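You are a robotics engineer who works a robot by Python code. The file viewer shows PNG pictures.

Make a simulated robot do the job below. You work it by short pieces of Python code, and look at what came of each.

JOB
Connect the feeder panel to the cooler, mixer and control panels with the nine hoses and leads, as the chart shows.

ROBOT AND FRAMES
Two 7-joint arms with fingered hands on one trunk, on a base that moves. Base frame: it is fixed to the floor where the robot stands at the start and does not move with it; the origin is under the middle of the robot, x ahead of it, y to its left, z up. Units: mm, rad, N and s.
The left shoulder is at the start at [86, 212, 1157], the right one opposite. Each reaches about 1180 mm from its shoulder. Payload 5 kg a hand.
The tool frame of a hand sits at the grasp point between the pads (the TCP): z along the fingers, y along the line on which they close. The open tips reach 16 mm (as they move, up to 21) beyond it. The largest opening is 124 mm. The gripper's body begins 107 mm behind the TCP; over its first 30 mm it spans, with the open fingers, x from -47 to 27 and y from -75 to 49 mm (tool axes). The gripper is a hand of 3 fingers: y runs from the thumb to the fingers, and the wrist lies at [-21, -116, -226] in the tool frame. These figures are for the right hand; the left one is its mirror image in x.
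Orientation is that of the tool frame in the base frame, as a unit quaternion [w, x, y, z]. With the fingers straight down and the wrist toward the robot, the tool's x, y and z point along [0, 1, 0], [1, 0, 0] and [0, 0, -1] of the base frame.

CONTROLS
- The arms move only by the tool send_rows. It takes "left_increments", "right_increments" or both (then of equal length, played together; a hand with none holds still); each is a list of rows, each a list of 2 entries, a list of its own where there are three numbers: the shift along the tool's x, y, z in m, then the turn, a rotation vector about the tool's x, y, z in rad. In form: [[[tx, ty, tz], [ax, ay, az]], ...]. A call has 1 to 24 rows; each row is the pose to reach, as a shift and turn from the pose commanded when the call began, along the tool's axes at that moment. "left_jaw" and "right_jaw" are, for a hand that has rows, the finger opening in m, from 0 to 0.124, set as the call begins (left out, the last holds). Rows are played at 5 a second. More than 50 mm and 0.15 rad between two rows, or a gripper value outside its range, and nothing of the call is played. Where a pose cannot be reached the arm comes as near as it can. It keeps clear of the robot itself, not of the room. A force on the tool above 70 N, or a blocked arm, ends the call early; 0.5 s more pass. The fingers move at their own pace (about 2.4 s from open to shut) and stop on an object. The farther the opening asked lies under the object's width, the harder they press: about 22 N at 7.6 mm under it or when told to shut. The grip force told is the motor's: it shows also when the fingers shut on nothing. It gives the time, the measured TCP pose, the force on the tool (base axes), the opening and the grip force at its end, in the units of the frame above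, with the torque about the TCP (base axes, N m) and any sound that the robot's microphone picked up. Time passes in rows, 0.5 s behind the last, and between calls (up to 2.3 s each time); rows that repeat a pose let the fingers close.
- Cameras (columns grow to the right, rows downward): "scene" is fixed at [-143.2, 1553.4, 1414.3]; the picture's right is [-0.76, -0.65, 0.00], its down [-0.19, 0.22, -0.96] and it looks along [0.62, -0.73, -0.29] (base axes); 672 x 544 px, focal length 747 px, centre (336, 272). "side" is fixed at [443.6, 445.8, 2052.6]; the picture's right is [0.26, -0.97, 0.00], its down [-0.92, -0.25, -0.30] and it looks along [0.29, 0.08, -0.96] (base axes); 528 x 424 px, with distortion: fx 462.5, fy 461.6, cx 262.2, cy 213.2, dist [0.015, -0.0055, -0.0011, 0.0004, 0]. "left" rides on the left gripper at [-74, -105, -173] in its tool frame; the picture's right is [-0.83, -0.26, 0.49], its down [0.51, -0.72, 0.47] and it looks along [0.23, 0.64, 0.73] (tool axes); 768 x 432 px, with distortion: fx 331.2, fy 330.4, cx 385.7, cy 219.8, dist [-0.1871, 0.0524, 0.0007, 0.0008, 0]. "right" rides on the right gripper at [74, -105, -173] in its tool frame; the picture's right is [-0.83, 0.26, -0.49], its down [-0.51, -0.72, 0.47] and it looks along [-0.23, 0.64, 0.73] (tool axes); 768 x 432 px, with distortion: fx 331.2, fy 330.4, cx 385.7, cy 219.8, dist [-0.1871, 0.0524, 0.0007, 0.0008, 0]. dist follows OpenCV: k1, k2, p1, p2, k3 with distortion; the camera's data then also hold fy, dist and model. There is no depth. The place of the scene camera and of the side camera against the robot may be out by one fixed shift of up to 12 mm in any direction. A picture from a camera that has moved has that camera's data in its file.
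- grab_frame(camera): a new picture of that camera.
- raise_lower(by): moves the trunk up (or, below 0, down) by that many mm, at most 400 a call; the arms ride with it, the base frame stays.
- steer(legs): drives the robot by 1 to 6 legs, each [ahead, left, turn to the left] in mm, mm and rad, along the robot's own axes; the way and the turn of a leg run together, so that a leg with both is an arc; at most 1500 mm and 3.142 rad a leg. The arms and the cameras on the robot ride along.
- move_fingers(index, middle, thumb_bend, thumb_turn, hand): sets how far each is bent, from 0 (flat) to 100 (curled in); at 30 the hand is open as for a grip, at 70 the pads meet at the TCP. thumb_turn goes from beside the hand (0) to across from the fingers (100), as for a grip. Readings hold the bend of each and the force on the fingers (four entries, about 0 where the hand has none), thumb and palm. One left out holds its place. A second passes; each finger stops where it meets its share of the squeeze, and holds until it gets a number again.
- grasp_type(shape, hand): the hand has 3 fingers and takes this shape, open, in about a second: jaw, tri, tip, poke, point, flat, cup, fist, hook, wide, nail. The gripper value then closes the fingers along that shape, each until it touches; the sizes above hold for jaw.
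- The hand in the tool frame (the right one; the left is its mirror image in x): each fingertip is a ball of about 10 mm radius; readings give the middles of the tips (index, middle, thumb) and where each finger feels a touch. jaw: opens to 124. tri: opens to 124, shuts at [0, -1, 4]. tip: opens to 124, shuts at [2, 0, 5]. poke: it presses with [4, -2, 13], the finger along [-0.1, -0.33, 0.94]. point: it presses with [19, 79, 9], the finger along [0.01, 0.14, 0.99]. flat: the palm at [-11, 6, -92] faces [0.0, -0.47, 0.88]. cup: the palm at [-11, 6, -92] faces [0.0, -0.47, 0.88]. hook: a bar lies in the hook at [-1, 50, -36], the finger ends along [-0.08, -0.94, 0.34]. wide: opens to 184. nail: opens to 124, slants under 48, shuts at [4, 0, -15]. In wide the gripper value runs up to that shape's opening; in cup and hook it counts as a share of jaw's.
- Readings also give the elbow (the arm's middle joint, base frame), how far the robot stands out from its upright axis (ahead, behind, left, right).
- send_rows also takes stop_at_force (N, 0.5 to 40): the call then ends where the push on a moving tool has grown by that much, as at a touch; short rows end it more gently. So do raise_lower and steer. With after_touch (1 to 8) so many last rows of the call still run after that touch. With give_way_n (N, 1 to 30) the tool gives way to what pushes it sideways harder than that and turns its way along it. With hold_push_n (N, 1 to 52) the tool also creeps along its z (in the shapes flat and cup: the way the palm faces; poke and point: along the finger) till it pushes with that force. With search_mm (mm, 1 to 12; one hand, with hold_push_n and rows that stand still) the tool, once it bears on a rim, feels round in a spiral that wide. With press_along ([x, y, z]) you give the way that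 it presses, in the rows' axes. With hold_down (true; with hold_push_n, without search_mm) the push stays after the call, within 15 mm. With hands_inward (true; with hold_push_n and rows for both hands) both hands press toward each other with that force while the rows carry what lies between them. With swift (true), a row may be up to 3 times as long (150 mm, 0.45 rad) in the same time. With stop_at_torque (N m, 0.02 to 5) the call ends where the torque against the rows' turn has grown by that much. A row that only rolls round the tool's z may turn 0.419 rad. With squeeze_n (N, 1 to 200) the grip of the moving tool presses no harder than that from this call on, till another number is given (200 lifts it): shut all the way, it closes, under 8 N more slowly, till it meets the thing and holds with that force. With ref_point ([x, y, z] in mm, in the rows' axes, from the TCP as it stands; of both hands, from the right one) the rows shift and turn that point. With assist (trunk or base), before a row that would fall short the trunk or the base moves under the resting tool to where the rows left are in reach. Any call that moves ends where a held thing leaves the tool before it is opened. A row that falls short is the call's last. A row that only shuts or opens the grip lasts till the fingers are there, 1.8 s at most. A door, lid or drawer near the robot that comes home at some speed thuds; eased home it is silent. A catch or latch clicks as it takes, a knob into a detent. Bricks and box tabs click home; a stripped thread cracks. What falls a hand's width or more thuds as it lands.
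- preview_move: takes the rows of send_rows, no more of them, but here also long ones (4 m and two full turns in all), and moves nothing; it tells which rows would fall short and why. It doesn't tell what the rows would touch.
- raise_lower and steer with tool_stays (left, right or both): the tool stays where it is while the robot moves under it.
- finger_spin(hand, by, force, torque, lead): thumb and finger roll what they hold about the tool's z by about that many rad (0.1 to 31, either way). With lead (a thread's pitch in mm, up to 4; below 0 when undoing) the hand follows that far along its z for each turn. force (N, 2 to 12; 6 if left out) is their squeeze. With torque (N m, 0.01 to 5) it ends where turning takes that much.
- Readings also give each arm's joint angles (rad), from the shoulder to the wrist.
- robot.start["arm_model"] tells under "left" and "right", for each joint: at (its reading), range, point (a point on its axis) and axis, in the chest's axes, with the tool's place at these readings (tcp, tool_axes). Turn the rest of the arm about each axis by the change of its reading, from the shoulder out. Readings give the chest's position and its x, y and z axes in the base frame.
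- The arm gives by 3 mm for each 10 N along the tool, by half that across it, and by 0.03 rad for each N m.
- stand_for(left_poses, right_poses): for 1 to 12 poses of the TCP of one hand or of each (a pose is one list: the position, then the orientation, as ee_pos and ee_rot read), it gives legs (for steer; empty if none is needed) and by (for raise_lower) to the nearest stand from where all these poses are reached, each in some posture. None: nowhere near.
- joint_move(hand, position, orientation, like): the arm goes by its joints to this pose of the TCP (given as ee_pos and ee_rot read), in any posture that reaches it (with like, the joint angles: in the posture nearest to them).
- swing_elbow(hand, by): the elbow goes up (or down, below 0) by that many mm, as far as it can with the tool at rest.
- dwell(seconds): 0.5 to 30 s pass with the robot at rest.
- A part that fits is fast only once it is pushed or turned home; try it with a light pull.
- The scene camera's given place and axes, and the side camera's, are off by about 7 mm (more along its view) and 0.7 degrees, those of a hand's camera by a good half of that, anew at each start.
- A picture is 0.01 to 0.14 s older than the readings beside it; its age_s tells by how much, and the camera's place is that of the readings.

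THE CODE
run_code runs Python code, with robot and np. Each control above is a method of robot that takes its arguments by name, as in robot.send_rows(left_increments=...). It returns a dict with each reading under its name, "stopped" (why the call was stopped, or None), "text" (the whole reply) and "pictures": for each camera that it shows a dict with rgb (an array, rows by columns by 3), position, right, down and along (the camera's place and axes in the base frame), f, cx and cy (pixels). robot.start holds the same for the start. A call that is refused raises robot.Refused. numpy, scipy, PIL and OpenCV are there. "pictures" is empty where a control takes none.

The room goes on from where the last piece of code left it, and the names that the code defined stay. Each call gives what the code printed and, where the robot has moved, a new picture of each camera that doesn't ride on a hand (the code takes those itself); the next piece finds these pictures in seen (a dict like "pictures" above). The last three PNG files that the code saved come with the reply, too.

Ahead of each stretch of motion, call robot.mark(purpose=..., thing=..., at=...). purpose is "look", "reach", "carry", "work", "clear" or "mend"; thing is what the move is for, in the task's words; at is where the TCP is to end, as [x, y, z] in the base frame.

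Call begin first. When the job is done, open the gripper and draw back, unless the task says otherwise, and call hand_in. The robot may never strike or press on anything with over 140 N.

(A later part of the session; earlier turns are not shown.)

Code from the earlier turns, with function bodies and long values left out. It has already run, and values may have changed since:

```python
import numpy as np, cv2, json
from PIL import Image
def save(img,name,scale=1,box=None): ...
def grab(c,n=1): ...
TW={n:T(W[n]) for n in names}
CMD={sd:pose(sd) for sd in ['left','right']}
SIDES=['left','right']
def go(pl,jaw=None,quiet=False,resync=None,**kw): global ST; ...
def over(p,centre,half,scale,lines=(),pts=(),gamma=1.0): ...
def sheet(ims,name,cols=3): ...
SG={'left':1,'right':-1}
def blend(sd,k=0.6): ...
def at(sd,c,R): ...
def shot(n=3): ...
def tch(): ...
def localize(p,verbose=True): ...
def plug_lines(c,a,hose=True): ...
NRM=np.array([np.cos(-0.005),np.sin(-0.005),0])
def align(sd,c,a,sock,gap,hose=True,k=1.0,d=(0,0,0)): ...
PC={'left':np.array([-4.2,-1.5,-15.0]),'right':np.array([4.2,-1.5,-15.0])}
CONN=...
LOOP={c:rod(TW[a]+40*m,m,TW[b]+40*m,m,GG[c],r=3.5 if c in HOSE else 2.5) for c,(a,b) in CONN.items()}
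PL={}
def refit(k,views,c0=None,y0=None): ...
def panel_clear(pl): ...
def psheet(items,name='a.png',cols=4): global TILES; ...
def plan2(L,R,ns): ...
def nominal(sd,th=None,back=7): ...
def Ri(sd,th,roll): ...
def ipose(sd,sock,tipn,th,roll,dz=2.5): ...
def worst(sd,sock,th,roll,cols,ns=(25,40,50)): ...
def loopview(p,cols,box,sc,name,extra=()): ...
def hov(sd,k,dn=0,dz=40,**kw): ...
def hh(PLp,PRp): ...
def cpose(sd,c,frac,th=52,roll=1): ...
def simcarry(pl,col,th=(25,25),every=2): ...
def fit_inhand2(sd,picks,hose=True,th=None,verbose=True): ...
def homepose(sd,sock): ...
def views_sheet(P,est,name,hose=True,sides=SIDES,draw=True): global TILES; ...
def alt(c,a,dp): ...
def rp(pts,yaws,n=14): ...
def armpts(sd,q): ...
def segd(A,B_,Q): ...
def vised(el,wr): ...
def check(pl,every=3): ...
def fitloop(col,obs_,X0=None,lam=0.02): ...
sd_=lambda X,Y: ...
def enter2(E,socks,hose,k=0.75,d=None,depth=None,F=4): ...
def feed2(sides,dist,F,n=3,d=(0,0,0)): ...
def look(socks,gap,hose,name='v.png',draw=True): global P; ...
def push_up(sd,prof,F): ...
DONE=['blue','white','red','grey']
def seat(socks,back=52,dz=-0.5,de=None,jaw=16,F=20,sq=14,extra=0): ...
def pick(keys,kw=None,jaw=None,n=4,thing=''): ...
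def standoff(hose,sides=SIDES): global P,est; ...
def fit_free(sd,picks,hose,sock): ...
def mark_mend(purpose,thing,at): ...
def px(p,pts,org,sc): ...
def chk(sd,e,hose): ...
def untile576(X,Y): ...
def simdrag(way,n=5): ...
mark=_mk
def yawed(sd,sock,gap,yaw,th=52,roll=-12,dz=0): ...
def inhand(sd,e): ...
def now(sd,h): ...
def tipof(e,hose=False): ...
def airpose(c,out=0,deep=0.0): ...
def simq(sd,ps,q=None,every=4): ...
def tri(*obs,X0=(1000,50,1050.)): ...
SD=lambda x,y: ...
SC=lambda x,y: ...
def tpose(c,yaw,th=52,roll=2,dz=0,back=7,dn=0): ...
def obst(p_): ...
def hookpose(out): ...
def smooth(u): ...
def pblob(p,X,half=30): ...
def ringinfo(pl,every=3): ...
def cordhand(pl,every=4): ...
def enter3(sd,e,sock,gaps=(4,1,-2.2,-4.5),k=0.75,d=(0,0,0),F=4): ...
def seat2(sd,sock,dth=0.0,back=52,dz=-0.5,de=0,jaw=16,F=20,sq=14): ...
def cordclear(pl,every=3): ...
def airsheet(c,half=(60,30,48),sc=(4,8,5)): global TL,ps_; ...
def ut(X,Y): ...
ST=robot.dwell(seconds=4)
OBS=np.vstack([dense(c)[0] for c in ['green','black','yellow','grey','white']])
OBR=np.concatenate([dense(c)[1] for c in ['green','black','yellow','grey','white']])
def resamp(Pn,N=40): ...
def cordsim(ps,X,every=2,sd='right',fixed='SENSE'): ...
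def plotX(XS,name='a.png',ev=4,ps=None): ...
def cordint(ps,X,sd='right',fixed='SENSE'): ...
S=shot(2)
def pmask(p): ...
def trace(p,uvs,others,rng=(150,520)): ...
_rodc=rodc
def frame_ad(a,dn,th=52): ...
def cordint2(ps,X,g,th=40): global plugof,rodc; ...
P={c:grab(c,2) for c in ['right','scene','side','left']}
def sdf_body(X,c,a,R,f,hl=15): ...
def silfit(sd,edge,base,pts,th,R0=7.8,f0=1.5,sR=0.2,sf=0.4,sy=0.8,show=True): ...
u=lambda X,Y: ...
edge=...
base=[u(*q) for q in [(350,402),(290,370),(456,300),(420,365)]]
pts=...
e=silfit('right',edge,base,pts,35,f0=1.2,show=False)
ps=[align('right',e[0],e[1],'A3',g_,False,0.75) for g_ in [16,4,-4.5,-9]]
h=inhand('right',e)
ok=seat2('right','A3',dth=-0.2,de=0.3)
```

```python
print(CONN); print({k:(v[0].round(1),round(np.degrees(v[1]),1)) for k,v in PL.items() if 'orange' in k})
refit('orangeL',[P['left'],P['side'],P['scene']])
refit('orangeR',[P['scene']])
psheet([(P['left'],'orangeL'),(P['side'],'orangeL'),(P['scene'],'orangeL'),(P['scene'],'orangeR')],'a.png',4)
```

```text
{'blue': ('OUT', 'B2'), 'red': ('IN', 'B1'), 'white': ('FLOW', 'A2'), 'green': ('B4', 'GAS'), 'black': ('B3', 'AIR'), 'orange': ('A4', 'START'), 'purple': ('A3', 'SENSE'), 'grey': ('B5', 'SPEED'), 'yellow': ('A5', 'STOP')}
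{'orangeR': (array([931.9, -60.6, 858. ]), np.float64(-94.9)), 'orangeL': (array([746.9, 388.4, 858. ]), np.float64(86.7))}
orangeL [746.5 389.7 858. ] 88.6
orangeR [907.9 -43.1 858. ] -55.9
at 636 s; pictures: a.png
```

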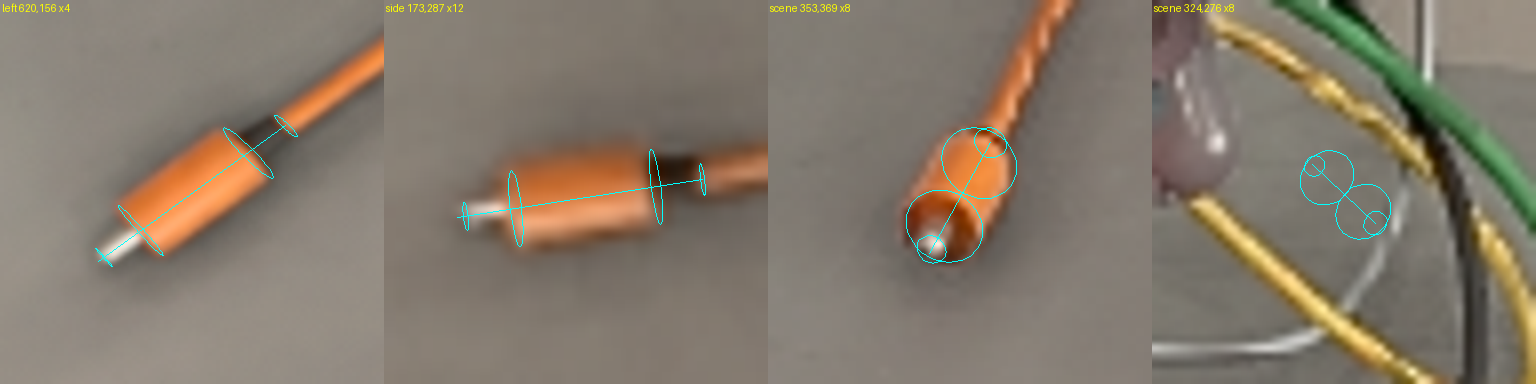

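```python
refit('orangeR',[S['side'],S['scene']],np.array([750,-155,858.]),np.radians(-85))
psheet([(S['side'],'orangeR'),(S['scene'],'orangeR')],'a.png',4)
LOOP['purple']=_rodc(TW['A3']-NRM*40,-NRM,TW['SENSE']-NRM*40,-NRM,resamp([TW['A3']-NRM*40,[900,300,990],[870,130,985],[900,-40,990],TW['SENSE']-NRM*40]),OBS,OBR,it=2000)
if 'purple' not in DONE: DONE.append('purple')
print(LOOP['purple'][::5].round().tolist())
c0=CMD['right'][0]+CMD['right'][1]@PC['right']
hR=hov('right','orangeR',dz=35); hL=hov('left','orangeL',dz=35)
Rw_=[at('right',c0+[-14,0,1],CMD['right'][1]),at('right',c0+[-50,-8,48],cpose('right',[0,0,0],0.95,48,2)[1]),cpose('right',[830,90,1080],0.5,48,0),(hR[0]+[0,15,75],hR[1]),hR]
Lw=[CMD['left'],CMD['left'],cpose('left',[738,540,1075],0,24,0),(hL[0]+[0,40,70],cpose('left',[0,0,0],0,46,0)[1]),hL]
pl=plan2(Lw,Rw_,[3,3,8,8,4]); print(check(pl),[hh(a,b) for a,b in list(zip(pl['left'],pl['right']))[::3]]); panel_clear(pl); simq('right',pl['right'],every=4)
```

```text
orangeR [ 751.  -154.9  858. ] -87.8
[[977.0, 331.0, 1002.0], [924.0, 304.0, 994.0], [895.0, 250.0, 983.0], [880.0, 190.0, 977.0], [873.0, 128.0, 976.0], [877.0, 66.0, 978.0], [891.0, 6.0, 983.0], [922.0, -47.0, 994.0], [975.0, -74.0, 1002.0]]
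left max step 23.3 0.06
right max step 40.7 0.125
rows 26 hand-hand 113 vise 199 {'left': ('elbow lowest', [529.0, 633.0, 1211.0], [1.32, 0.45, -1.86, 1.75, 0.28, -1.89, 1.11]), 'right': ('elbow lowest', [451.0, -313.0, 1305.0], [1.52, 0.87, -2.13, 1.86, 0.23, -1.54, 1.15])} 
True [(200, 'iPIP', 'iMCP'), (187, 'iPIP', 'iMCP'), (165, 'iMCP', 'iMCP'), (184, 'cam', 'wrist'), (213, 'cam', 'wrist'), (219, 'cam', 'wrist'), (194, 'wrist', 'wrist'), (152, 'wrist', 'wrist'), (123, 'wrist', 'wrist')]
{'left': {'panel': 200.6, 'table': 36.6, 'post': 235}, 'right': {'panel': 32.4, 'table': 36.6, 'post': 347}}
   0 [ 1.71  0.33 -2.1   1.34  0.4  -0.15  0.39] 0.0 [ 587.  -92. 1370.]
   4 [ 1.75  0.39 -2.08  1.51  0.4  -0.29  0.4 ] 0.0 [ 579. -119. 1392.]
   8 [ 1.79  0.53 -2.03  1.77  0.38 -0.63  0.48] 0.0 [ 554. -179. 1406.]
   12 [ 1.8   0.72 -2.03  1.99  0.37 -1.04  0.64] 0.0 [ 505. -259. 1407.]
   16 [ 1.76  0.85 -2.05  2.07  0.35 -1.4   0.84] 0.0 [ 468. -303. 1388.]
   20 [ 1.64  0.91 -2.09  2.    0.31 -1.61  1.05] 0.0 [ 446. -324. 1348.]
   24 [ 1.55  0.89 -2.12  1.9   0.24 -1.55  1.13] 0.0 [ 447. -318. 1315.]
at 636 s; pictures: a.png
```

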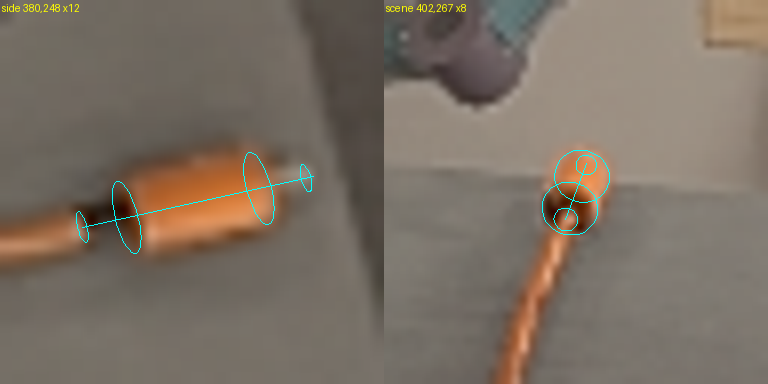

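```python
mark('clear','purple lead plug at FEEDER A3',Rw_[1][0])
r=go({'right':pl['right'][:6]},jaw=24)
if not r['stopped'] and np.linalg.norm(ST['right_wrist_force'])<2.5:
    blend('right',0.8)
    mark('reach','orange lead plugs',hR[0])
    r=go({sd:pl[sd][6:] for sd in pl},jaw=24)
    P=shot(2)
    refit('orangeL',[P['left']]); refit('orangeR',[P['right']])
    psheet([(P['left'],'orangeL'),(P['side'],'orangeL'),(P['right'],'orangeR'),(P['side'],'orangeR')],'a.png',4)
    save(P['scene']['rgb'],'b.png',3,(130,170,480,450))
```

```text
t 638.0 stopped: None
  > right joints allow a turn about the tool's z of: [4.014, -0.349]
  > stops so far: 2
right p [ 944.7  322.5 1045.2] err [ 5.5 -1.5 -1.3] [0.002 0.006 0.001] F [-0.6 -0.5  0.7] M [0.01 0.02 0.03] gap 25.1 grip 0.0
    tips [[5.2, 22.7, -14.3], [-13.4, -4.7, -57.0], [2.9, -23.2, -15.7]] ff [0.0, 0.1, 0.0, 0.0, 0.0, 0.0] elbow [ 578. -125. 1403.] q [ 1.78  0.41 -2.08  1.56  0.42 -0.34  0.4 ]
t 643.1 stopped: None
  > left joints allow a turn about the tool's z of: [3.491, -0.175]
  > right joints allow a turn about the tool's z of: [0.698, -4.189]
  > stops so far: 2
left p [745.5 398.9 890.5] err [-2.9  1.9  0.7] [0.004 0.003 0.001] F [0.7 0.2 1. ] M [ 0.01 -0.    0.01] gap 23.6 grip 0.1
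    tips [[-5.5, 22.3, -14.0], [12.9, -4.2, -57.3], [-3.0, -22.9, -17.3]] ff [0.0, 0.0, 0.0, 0.0, 0.0, 0.1] elbow [ 525.  637. 1207.] q [ 1.32  0.45 -1.86  1.76  0.28 -1.9   1.1 ]
right p [ 756.1 -160.1  890.8] err [3.1 2.2 1. ] [-0.    -0.002 -0.001] F [-0.9 -0.5  0.6] M [-0.01 -0.    0.01] gap 25.1 grip 0.2
    tips [[5.2, 22.7, -14.3], [-13.4, -4.7, -57.0], [2.9, -23.2, -15.7]] ff [0.0, 0.1, 0.0, 0.1, 0.0, 0.0] elbow [ 451. -309. 1303.] q [ 1.52  0.87 -2.13  1.86  0.23 -1.54  1.16]
orangeL [745.2 387.3 858. ] 85.4
orangeR [ 751.2 -157.1  858. ] -86.5
at 643 s; pictures: scene, side, a.png, b.png
```

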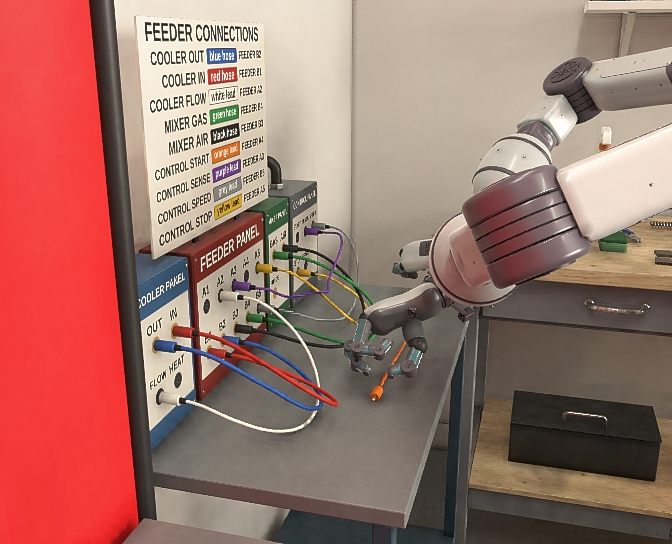

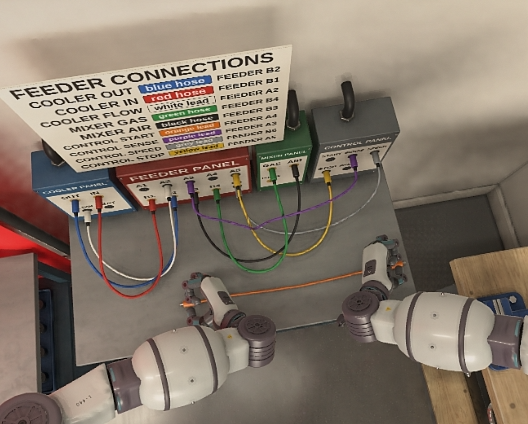

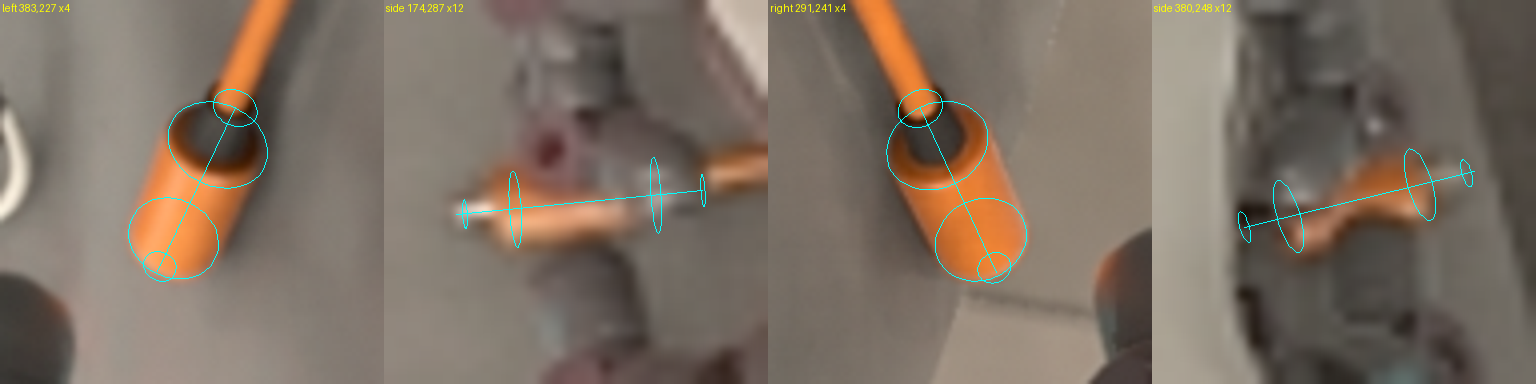

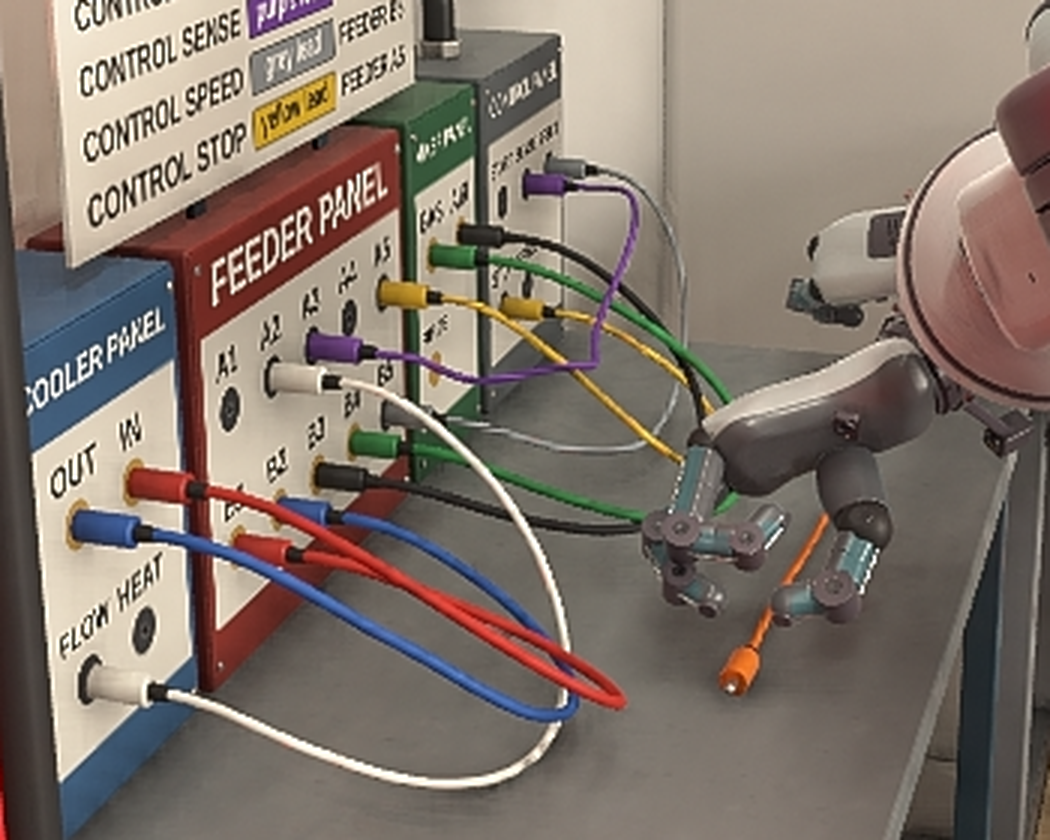

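```python
ob=[(P['side'],np.array(q,float)) for q in [(196,206),(203,217),(215,223),(240,224.5),(270,220.5),(300,213),(330,202),(348,190),(355,177)]]+[(P['scene'],np.array(q)-0.5) for q in [(273.3,290.7),(290,296.7),(310,294),(328.3,290.7),(331.7,270),(340,250),(340.7,236.7)]]
fitloop('purple',ob)
loopview(P['side'],['purple'],(170,150,400,290),4,'a.png'); loopview(P['scene'],['purple'],(210,200,400,340),4,'b.png')
for sd,sock in (('left','A4'),('right','START')):
    for th_,ro in [(52,-12),(52,-8),(52,-4),(47,-12),(47,-8),(42,-10),(58,-10)]: print(sd,th_,ro,worst(sd,sock,th_,ro,DONE,ns=(25,40,56)))
```

```text
purple [[977.0, 331.0, 1002.0], [933.0, 315.0, 993.0], [906.0, 277.0, 976.0], [897.0, 223.0, 958.0], [899.0, 164.0, 951.0], [902.0, 115.0, 962.0], [901.0, 81.0, 984.0], [900.0, 48.0, 1002.0], [908.0, 3.0, 1008.0], [932.0, -48.0, 1004.0], [975.0, -74.0, 1002.0]]
left 52 -12 {'yellow': (5, 'iPIP', 50)}
left 52 -8 {'yellow': (1, 'iPIP', 50), 'purple': (0, 'tIP', 22)}
left 52 -4 {'yellow': (1, 'iDIP', 23), 'purple': (2, 'tIP', 22)}
left 47 -12 {'yellow': (3, 'iPIP', 50)}
left 47 -8 {'yellow': (1, 'iDIP', 23), 'purple': (0, 'tIP', 22)}
left 42 -10 {'yellow': (1, 'iDIP', 23), 'purple': (-2, 'tIP', 22)}
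left 58 -10 {'yellow': (6, 'iPIP', 50), 'purple': (-2, 'tIP', 22)}
right 52 -12 {}
right 52 -8 {'purple': (0, 'tIP', 24)}
right 52 -4 {'purple': (2, 'tIP', 24)}
right 47 -12 {}
right 47 -8 {'purple': (0, 'tIP', 24)}
right 42 -10 {'purple': (-2, 'tIP', 24)}
right 58 -10 {'purple': (1, 'iprox', 116)}
at 643 s; pictures: a.png, b.png
```

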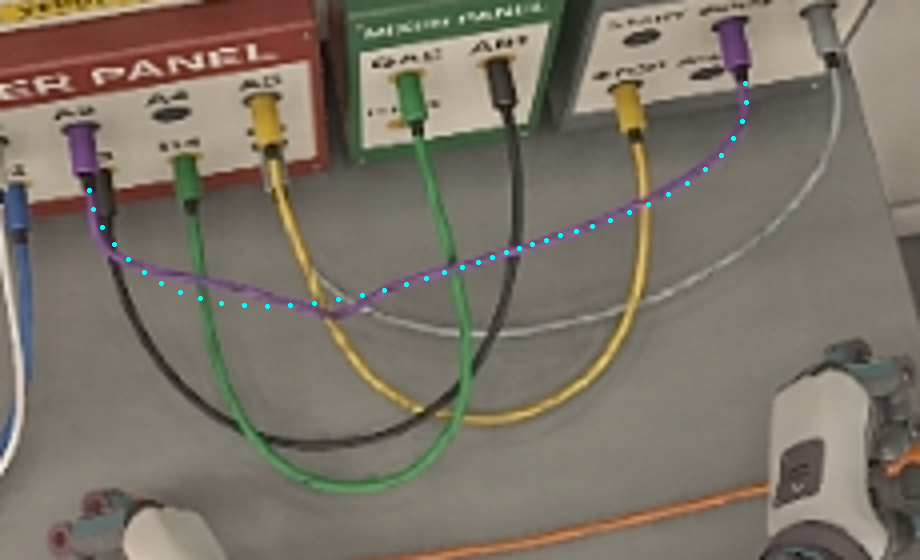

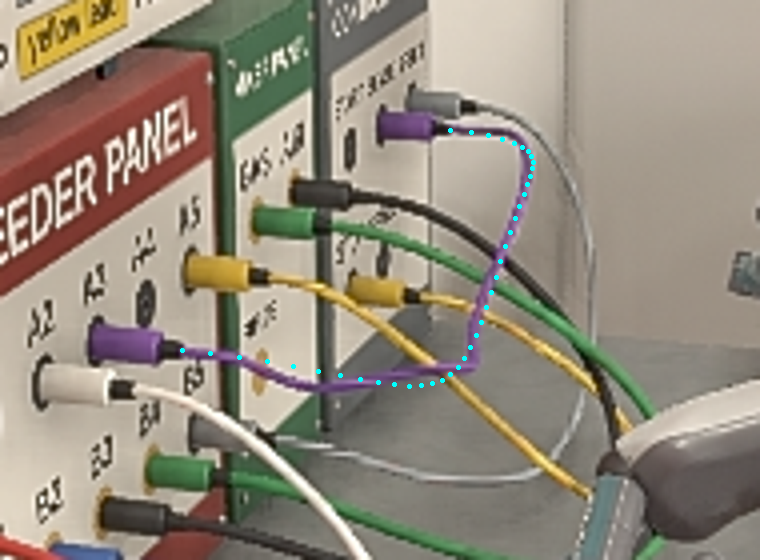

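```python
gL=hov('left','orangeL',dz=-1.2); gR=hov('right','orangeR',dz=-1.2)
def orange_plan():
    Lw=[(CMD['left'][0]+[0,-8,38],CMD['left'][1]),cpose('left',[760,338,1015],0.28,52,0),cpose('left',[850,298,1112],0.75,51,-4),(ipose('left','A4',74,48,-9)[0]+[0,2,72],Ri('left',48,-9)),ipose('left','A4',56,48,-9)]
    Rw=[(CMD['right'][0]+[0,8,38],CMD['right'][1]),cpose('right',[765,-98,1015],0.28,52,0),cpose('right',[850,-45,1112],0.75,51,-4),(ipose('right','START',74,49,-11)[0]+[0,-2,72],Ri('right',49,-11)),ipose('right','START',56,49,-11)]
    return plan2(Lw,Rw,[3,5,7,5,4])
sv=dict(CMD); CMD['left']=gL; CMD['right']=gR
pl=orange_plan(); CMD.update(sv)
print(check(pl)); panel_clear(pl); simcarry(pl,'orange',(52,52))
```

```text
left max step 28.2 0.115
right max step 29.0 0.115
rows 24 hand-hand 102 vise 184 {'left': ('elbow lowest', [526.0, 632.0, 1200.0], [1.79, 0.45, -2.18, 1.45, 0.91, -0.21, -0.26]), 'right': ('elbow lowest', [453.0, -308.0, 1292.0], [1.96, 0.69, -2.5, 1.46, 0.49, 0.1, 0.1])} {('right', 17): np.float64(0.01), ('right', 18): np.float64(0.19), ('right', 19): np.float64(0.18), ('right', 20): np.float64(0.1), ('right', 21): np.float64(0.02)}
CHECK FAILS
False
{'left': {'panel': 44.4, 'table': 10.5, 'post': 343}, 'right': {'panel': 45.9, 'table': 10.5, 'post': 692}}
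0 [(-6, -2), (-6, 2)] low [723. 182. 853.] nmin 721.0 len 496.0 {} 120
2 [(-10, -3), (-10, 4)] low [708. 115. 853.] nmin 708.0 len 496.0 {} 107
4 [(-16, -1), (-16, 1)] low [718. 116. 853.] nmin 717.0 len 496.0 {} 104
6 [(-19, -1), (-19, 1)] low [703. 119. 881.] nmin 703.0 len 497.0 {} 123
8 [(-20, -2), (-20, 2)] low [685. 120. 915.] nmin 685.0 len 497.0 {} 153
10 [(-19, -2), (-19, 2)] low [681. 122. 955.] nmin 681.0 len 497.0 {} 199
12 [(-19, 0), (-19, 0)] low [691. 125. 990.] nmin 691.0 len 497.0 {} 195
14 [(-18, 3), (-18, -3)] low [ 710.  126. 1008.] nmin 710.0 len 497.0 {} 188
16 [(-18, 5), (-18, -5)] low [ 743.  128. 1005.] nmin 743.0 len 497.0 {} 172
18 [(-19, 8), (-18, -8)] low [779. 129. 991.] nmin 779.0 len 497.0 {} 158
20 [(-19, 8), (-18, -8)] low [797. 130. 968.] nmin 797.0 len 497.0 {} 153
22 [(-19, 8), (-18, -8)] low [806. 130. 930.] nmin 806.0 len 497.0 {'green': 5, 'purple': 13} 151
23 [(-19, 8), (-18, -8)] low [807. 130. 908.] nmin 807.0 len 497.0 {'black': 14, 'green': 13, 'purple': 8} 151
at 643 s; pictures: none, as the robot has not moved
```

```python
def orange_plan():
    Lw=[(CMD['left'][0]+[0,-8,38],CMD['left'][1]),cpose('left',[760,338,1015],0.28,52,0),cpose('left',[850,298,1105],0.75,52,-2),(ipose('left','A4',72,52,-4)[0]+[0,2,66],Ri('left',52,-4)),ipose('left','A4',56,47,-9)]
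    Rw=[(CMD['right'][0]+[0,8,38],CMD['right'][1]),cpose('right',[765,-98,1015],0.28,52,0),cpose('right',[850,-45,1105],0.75,54,0),(ipose('right','START',72,54,-3)[0]+[0,-2,66],Ri('right',54,-3)),ipose('right','START',56,49,-11)]
    return plan2(Lw,Rw,[3,5,7,5,4])
sv=dict(CMD); CMD['left']=gL; CMD['right']=gR
pl=orange_plan(); CMD.update(sv)
print(check(pl)); panel_clear(pl); simq('right',pl['right'],every=2); simcarry(pl,'orange',(52,52),every=4)
```

```text
left max step 28.4 0.115
right max step 29.1 0.114
rows 24 hand-hand 102 vise 184 {'left': ('elbow lowest', [526.0, 632.0, 1200.0], [1.87, 0.39, -2.32, 1.44, 0.73, -0.13, 0.04]), 'right': ('elbow lowest', [453.0, -308.0, 1292.0], [1.94, 0.71, -2.46, 1.46, 0.22, 0.1, 0.34])} 
True
{'left': {'panel': 44.2, 'table': 10.5, 'post': 332}, 'right': {'panel': 45.9, 'table': 10.5, 'post': 692}}
   0 [ 1.49  0.86 -2.14  1.83  0.19 -1.51  1.18] 0.0 [ 453. -308. 1292.]
   2 [ 1.52  0.87 -2.13  1.88  0.22 -1.53  1.15] 0.0 [ 451. -313. 1306.]
   4 [ 1.6   0.91 -2.14  1.97  0.22 -1.51  1.06] 0.0 [ 442. -326. 1332.]
   6 [ 1.7   0.97 -2.15  2.07  0.19 -1.39  0.91] 0.0 [ 422. -345. 1364.]
   8 [ 1.78  1.03 -2.16  2.12  0.18 -1.23  0.78] 0.0 [ 402. -361. 1385.]
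   10 [ 1.86  1.08 -2.17  2.12  0.17 -1.    0.64] 0.0 [ 381. -374. 1403.]
   12 [ 1.93  1.1  -2.19  2.07  0.19 -0.73  0.5 ] 0.0 [ 369. -380. 1417.]
   14 [ 1.98  1.08 -2.23  1.97  0.23 -0.46  0.38] 0.0 [ 375. -375. 1430.]
   16 [ 1.98  1.01 -2.26  1.82  0.24 -0.19  0.31] 0.0 [ 402. -356. 1437.]
   18 [ 1.94  0.91 -2.28  1.63  0.22  0.05  0.28] 0.0 [ 438. -328. 1436.]
   20 [ 1.94  0.83 -2.34  1.53  0.21  0.14  0.29] 0.0 [ 463. -303. 1441.]
   22 [ 1.94  0.75 -2.41  1.48  0.21  0.13  0.32] 0.0 [ 488. -275. 1444.]
0 [(-6, -2), (-6, 2)] low [723. 182. 853.] nmin 721.0 len 496.0 {} 120
4 [(-16, -1), (-16, 1)] low [718. 116. 853.] nmin 718.0 len 496.0 {} 104
8 [(-20, -2), (-20, 2)] low [685. 120. 914.] nmin 685.0 len 497.0 {} 153
12 [(-19, 0), (-18, 0)] low [692. 125. 982.] nmin 692.0 len 497.0 {} 196
16 [(-18, 5), (-17, -5)] low [748. 129. 991.] nmin 748.0 len 497.0 {} 173
20 [(-18, 9), (-18, -9)] low [802. 130. 958.] nmin 802.0 len 497.0 {} 157
23 [(-19, 8), (-18, -8)] low [807. 130. 909.] nmin 807.0 len 497.0 {'black': 15, 'green': 12, 'purple': 8} 151
at 643 s; pictures: none, as the robot has not moved
```

```python
ok=pick({'left':'orangeL','right':'orangeR'},jaw=22,thing='orange lead plugs'); print(ok)
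for sd in SIDES:
    try:
        tc=np.array([ST[sd+'_touch'][0],ST[sd+'_touch'][2]]).mean(0)-np.array([ST[sd+'_fingertips'][0],ST[sd+'_fingertips'][2]]).mean(0); print(sd,'dn,a offsets',(tc@[-SG[sd]*0.788,0,0.616]).round(1),(tc@[SG[sd]*0.616,0,0.788]).round(1))
    except Exception as ex: print(ex)
```

```text
None {'left': (array([743.8, 379.6, 864. ]), array([0.2, 0. , 0.7])), 'right': (array([ 750.6, -151. ,  861.8]), array([-0.1, -0.4, -0.3]))}
t 645.6 stopped: None
  > left joints allow a turn about the tool's z of: [3.665, -0.349]
  > right joints allow a turn about the tool's z of: [0.873, -4.189]
  > stops so far: 2
left p [746.7 395.5 854.6] err [-0.9  1.   1. ] [ 0.003 -0.002  0.004] F [1.9 0.  6.4] M [-0.06 -0.07  0.02] gap 11.8 grip 13.6
    tips [[-5.6, 13.6, -15.3], [12.6, -4.2, -61.6], [-3.3, -17.5, -17.7]] ff [15.4, 0.0, 0.0, 0.0, 7.9, 0.0] elbow [ 527.  628. 1195.] q [ 1.29  0.44 -1.9   1.71  0.23 -1.83  1.12]
right p [ 752.3 -164.   854.9] err [-1.   0.4  1.3] [ 0.001 -0.008 -0.007] F [ 1.  -1.6  6.4] M [ 0.09 -0.07 -0.07] gap 11.5 grip 14.1
    tips [[6.4, 14.0, -14.7], [-12.7, -5.6, -59.9], [2.7, -16.1, -17.2]] ff [15.1, 0.0, 0.0, 0.1, 8.8, 0.0] elbow [ 454. -302. 1288.] q [ 1.48  0.85 -2.15  1.81  0.18 -1.5   1.2 ]
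touch [[-6.5, 6.5, -9.0], None, [-1.7, -8.3, -13.1]] [[5.5, 6.4, -9.5], None, [3.1, -7.9, -14.2]]
[array([743.8, 381.3, 860.4]), array([ 749.8, -149.7,  860.8])]
True
left dn,a offsets 3.1 4.5
right dn,a offsets 2.3 3.4
at 646 s; pictures: scene, side, b.png
```

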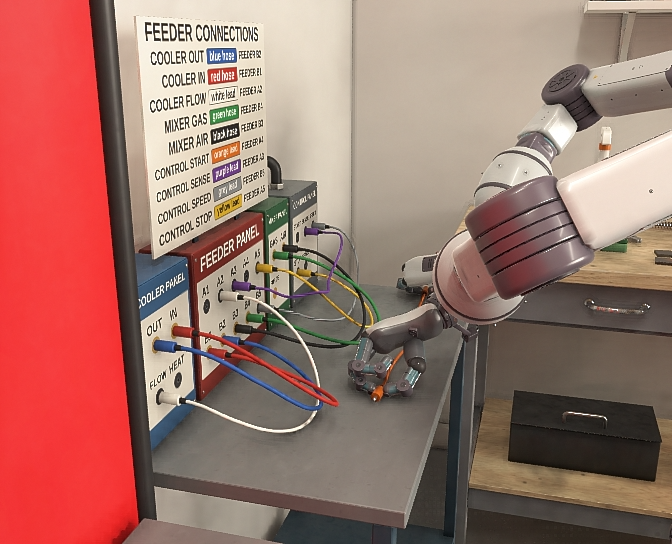

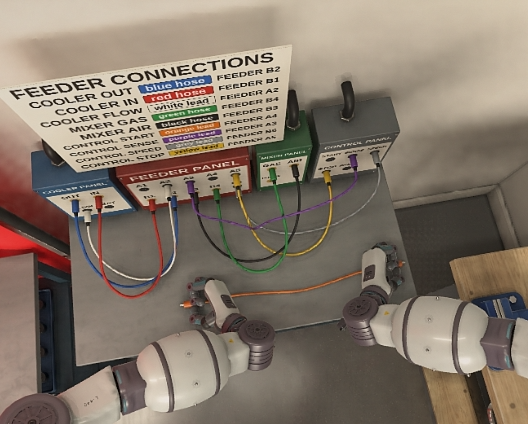

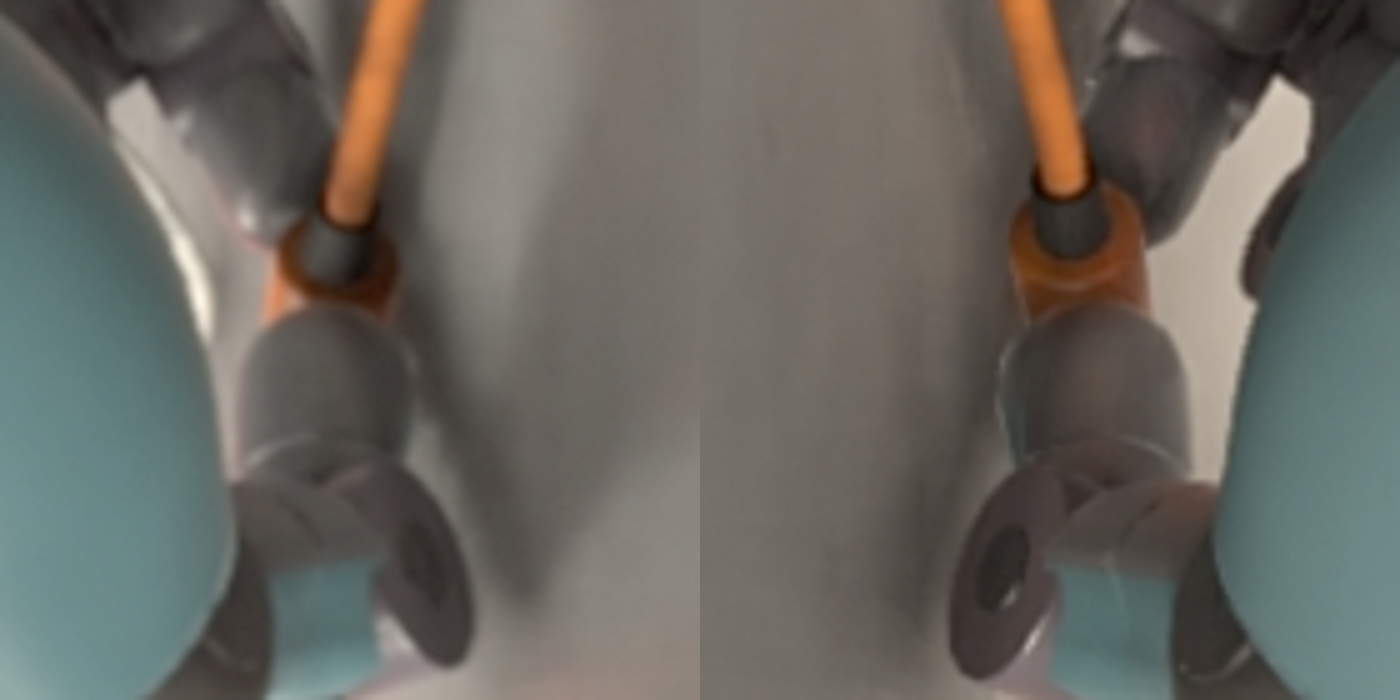

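```python
pl=orange_plan(); assert check(pl)
mark('carry','orange lead to CONTROL START and FEEDER A4',pl['left'][-1][0])
r=go(pl); tch()
P={c:grab(c,1) for c in ['left','right']}; P.update({c:grab(c,2) for c in ['scene','side']})
for c_ in P: localize(P[c_])
est={sd:nominal(sd,np.radians(47)) for sd in SIDES}; print(est)
views_sheet(P,est,'v.png',hose=False,sides=SIDES,draw=False)
```

```text
left max step 28.4 0.115
right max step 29.1 0.114
rows 24 hand-hand 102 vise 185 {'left': ('elbow lowest', [526.0, 632.0, 1200.0], [1.87, 0.39, -2.32, 1.44, 0.73, -0.13, 0.04]), 'right': ('elbow lowest', [454.0, -307.0, 1294.0], [1.94, 0.71, -2.46, 1.46, 0.21, 0.1, 0.36])} 
t 651.6 stopped: None
  > left joints allow a turn about the tool's z of: [0.0, -4.363]
  > right joints allow a turn about the tool's z of: [5.236, 0.0]
  > stops so far: 2
left p [973.7 275.3 996.8] err [-1.2  0.5 -0.2] [ 0.001  0.003 -0.005] F [0.1 0.7 0.1] M [-0.01 -0.04 -0.01] gap 7.4 grip 6.2
    tips [[-6.7, 13.8, -14.5], [12.8, -3.2, -71.0], [-2.7, -16.6, -16.6]] ff [6.7, 0.0, 0.0, 0.0, 6.4, 0.1] elbow [ 567.  617. 1438.] q [ 1.87  0.39 -2.33  1.44  0.73 -0.12  0.05]
right p [972.9 -16.2 998.1] err [-0.9  0.6  0.7] [-0.004 -0.004 -0.   ] F [-0.1 -0.6  0.6] M [0.   0.01 0.  ] gap 8.3 grip 6.5
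    tips [[5.2, 13.7, -13.9], [-12.6, -2.7, -70.2], [3.1, -16.2, -15.6]] ff [5.6, 0.1, 0.0, 0.0, 5.4, 0.0] elbow [ 504. -257. 1448.] q [ 1.95  0.7  -2.47  1.47  0.31  0.09  0.26]
touch [[-5.9, 6.1, -13.6], None, [-4.3, -9.3, -13.4]] [[4.4, 6.4, -14.3], None, [5.2, -8.3, -14.6]]
left ['START'] shift [ 0.1  0.1 -0.4] [-0.     0.002  0.   ] res 0.03
right ['SPARE'] shift [ 0.1 -0.2  0.1] [-0.001  0.    -0.   ] res 0.01
scene ['HEAT', 'A1', 'A4'] shift [-0. -0. -0.] [-0.  0.  0.] res 0.13
side ['HEAT', 'A1', 'A4', 'START'] shift [-0. -0.  0.] [-0. -0.  0.] res 0.12
{'left': (array([ 966.908,  276.111, 1001.658]), array([ 1.   , -0.005, -0.003])), 'right': (array([ 965.914,  -16.793, 1002.694]), array([0.999, 0.007, 0.039]))}
at 652 s; pictures: scene, side, v.png
```

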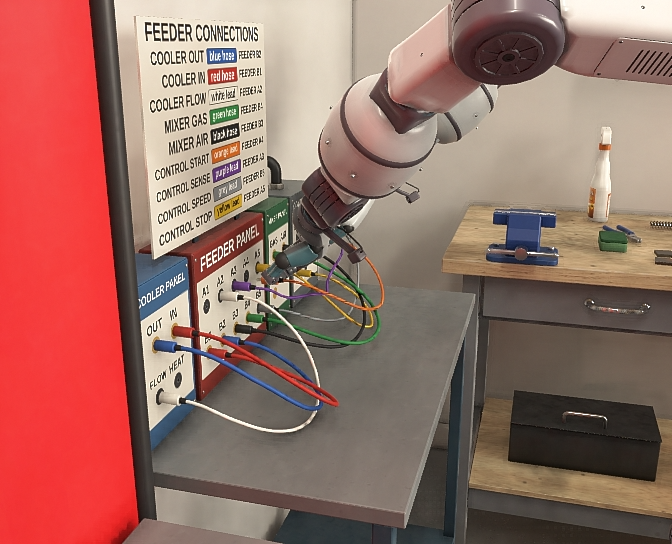

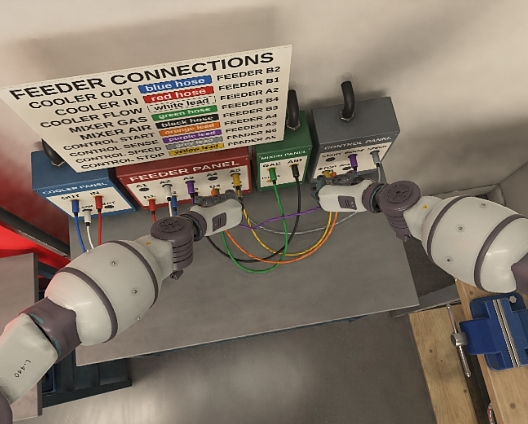

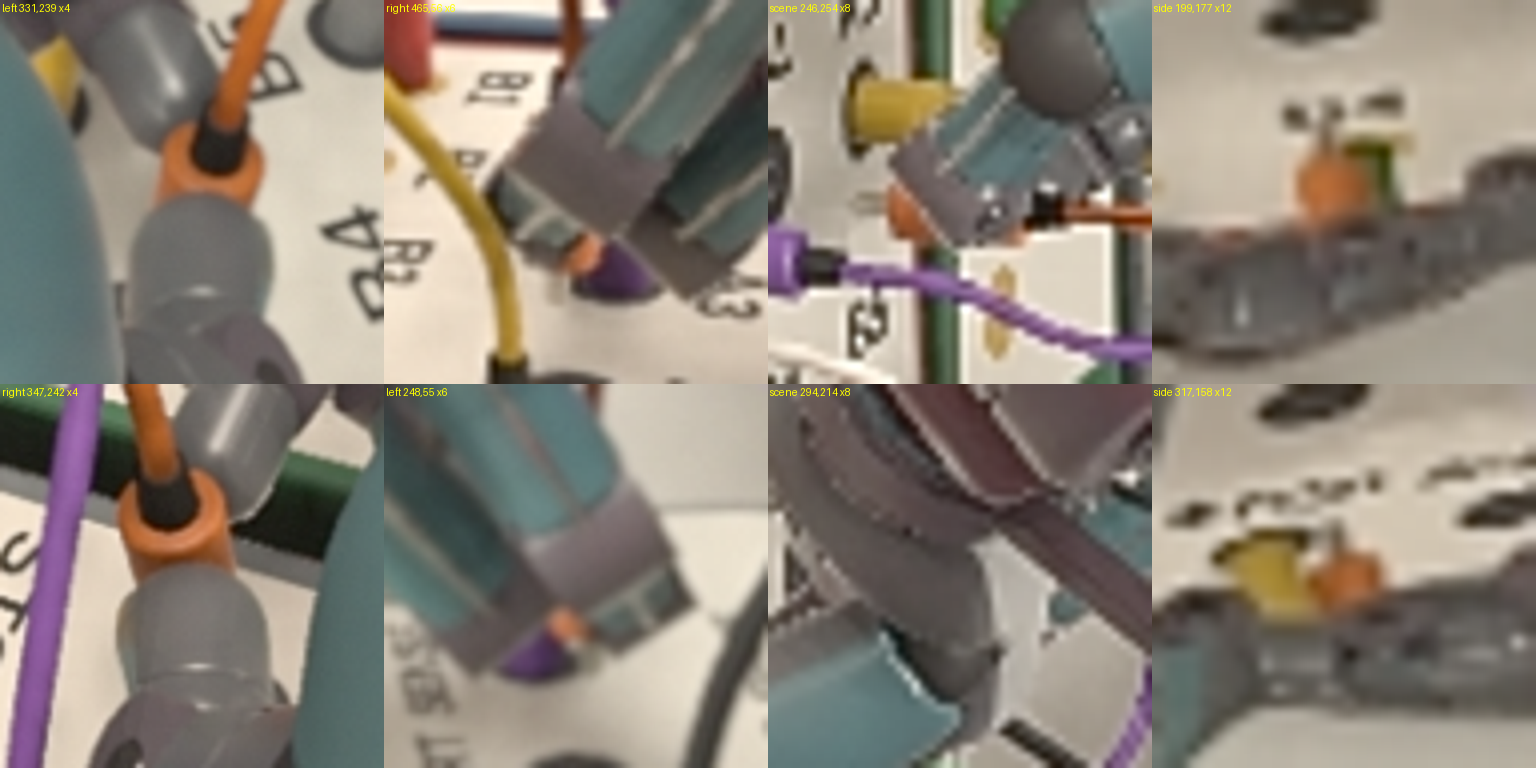

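```python
eL=fit_inhand2('left',[('rear',215,159),('sr',227,120),('tip',853,203),('front',897,209),('sr',1062,210),('tip',1325,121),('front',1331,160),('tip',555,296)],False,th=np.radians(47))
eR=fit_inhand2('right',[('rear',171,508),('sr',160,471),('tip',581,651),('tip',1334,519),('front',1343,560)],False,th=np.radians(47))
print(tipof(eL)-TW['A4'],tipof(eR)-TW['START'])
im=chk('left',eL,False)+[over(P['right'],eL[0]+eL[1]*10,30,8,plug_lines(*eL,False),gamma=0.8)]
im2=chk('right',eR,False); im2[1]=over(P['left'],eR[0]+eR[1]*10,30,8,plug_lines(*eR,False),gamma=0.8)
sheet(im+im2,'a.png',4)
```

```text
left hand shift [ 0.1  0.3 -0.6] c [970.  277.9 999.7] yaw,pitch [ 0.4 -4.2] tip [997.4 278.1 997.7] res [ 0.5  0.  -0.1  0.3 -1.5  1.   1.3 -1.   2.2 -0.8 -1.1 -1.  -0.1  4.4  0.5  5.1  1.   1.3 -0.6  0.2 -0.7]
right hand shift [ 0.2 -0.3  0.2] c [ 962.   -17.2 1002.8] yaw,pitch [ 0.6 -0.4] tip [ 989.5  -16.9 1002.6] res [ 0.3  0.4  0.1 -0.7 -0.6  6.6  1.2  0.   2.9  5.  -1.4 -0.1  0.2  0.1 -0.5]
[-19.695   2.717  -4.132] [-26.246   0.845   0.787]
at 652 s; pictures: a.png
```

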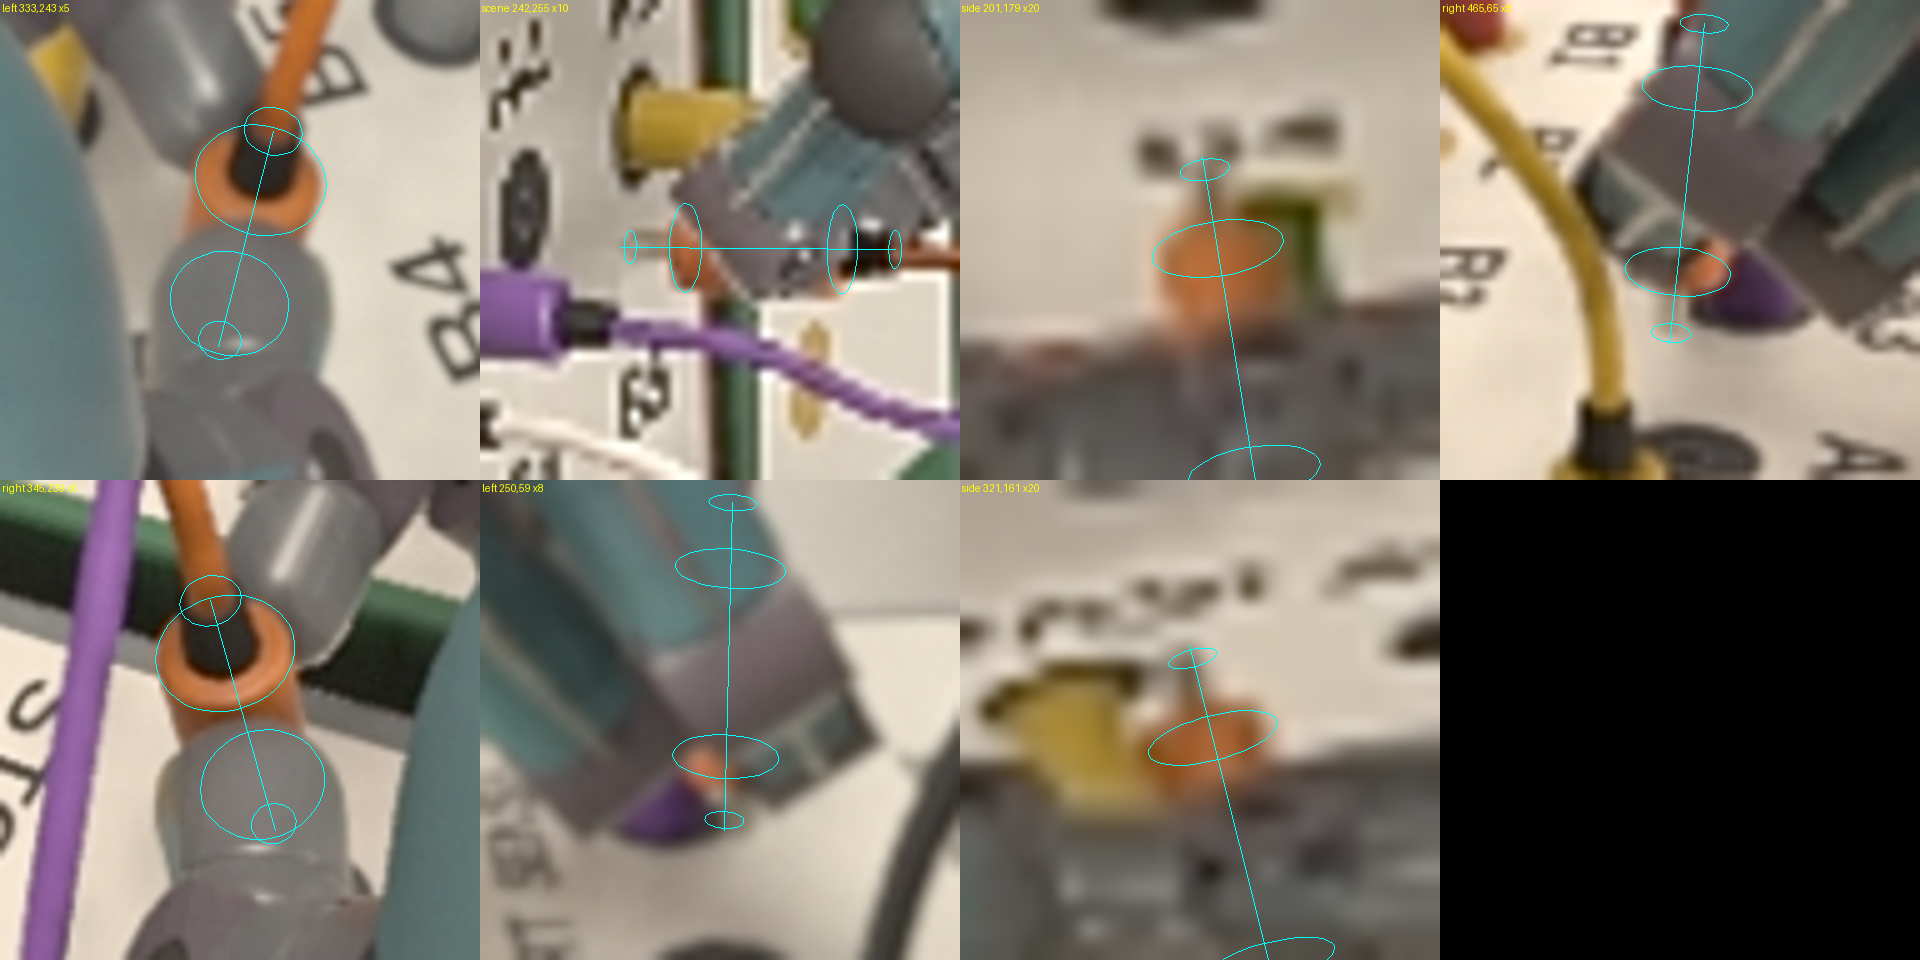

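```python
def big(p,x0,y0,n=60,sc=12,g=0.75):
    return Image.fromarray((255*(p['rgb']/255.)**g).astype(np.uint8)).crop((x0,y0,x0+n,y0+n)).resize((n*sc,n*sc),Image.BICUBIC)
sheet([big(P['left'],355,250),big(P['right'],360,245),big(P['scene'],250,262,36,20),big(P['side'],204,181,20,36),big(P['side'],322,163,20,36),big(P['left'],262,80,36,20)],'a.png',3)
```

```text
at 652 s; pictures: none, as the robot has not moved
```

```python
sheet([big(P['left'],355,250),big(P['right'],360,245)],'a.png',2)
sheet([big(P['scene'],250,262,32,20),big(P['side'],206,183,16,30),big(P['side'],324,165,16,30)],'b.png',3)
```

```text
at 652 s; pictures: a.png, b.png
```

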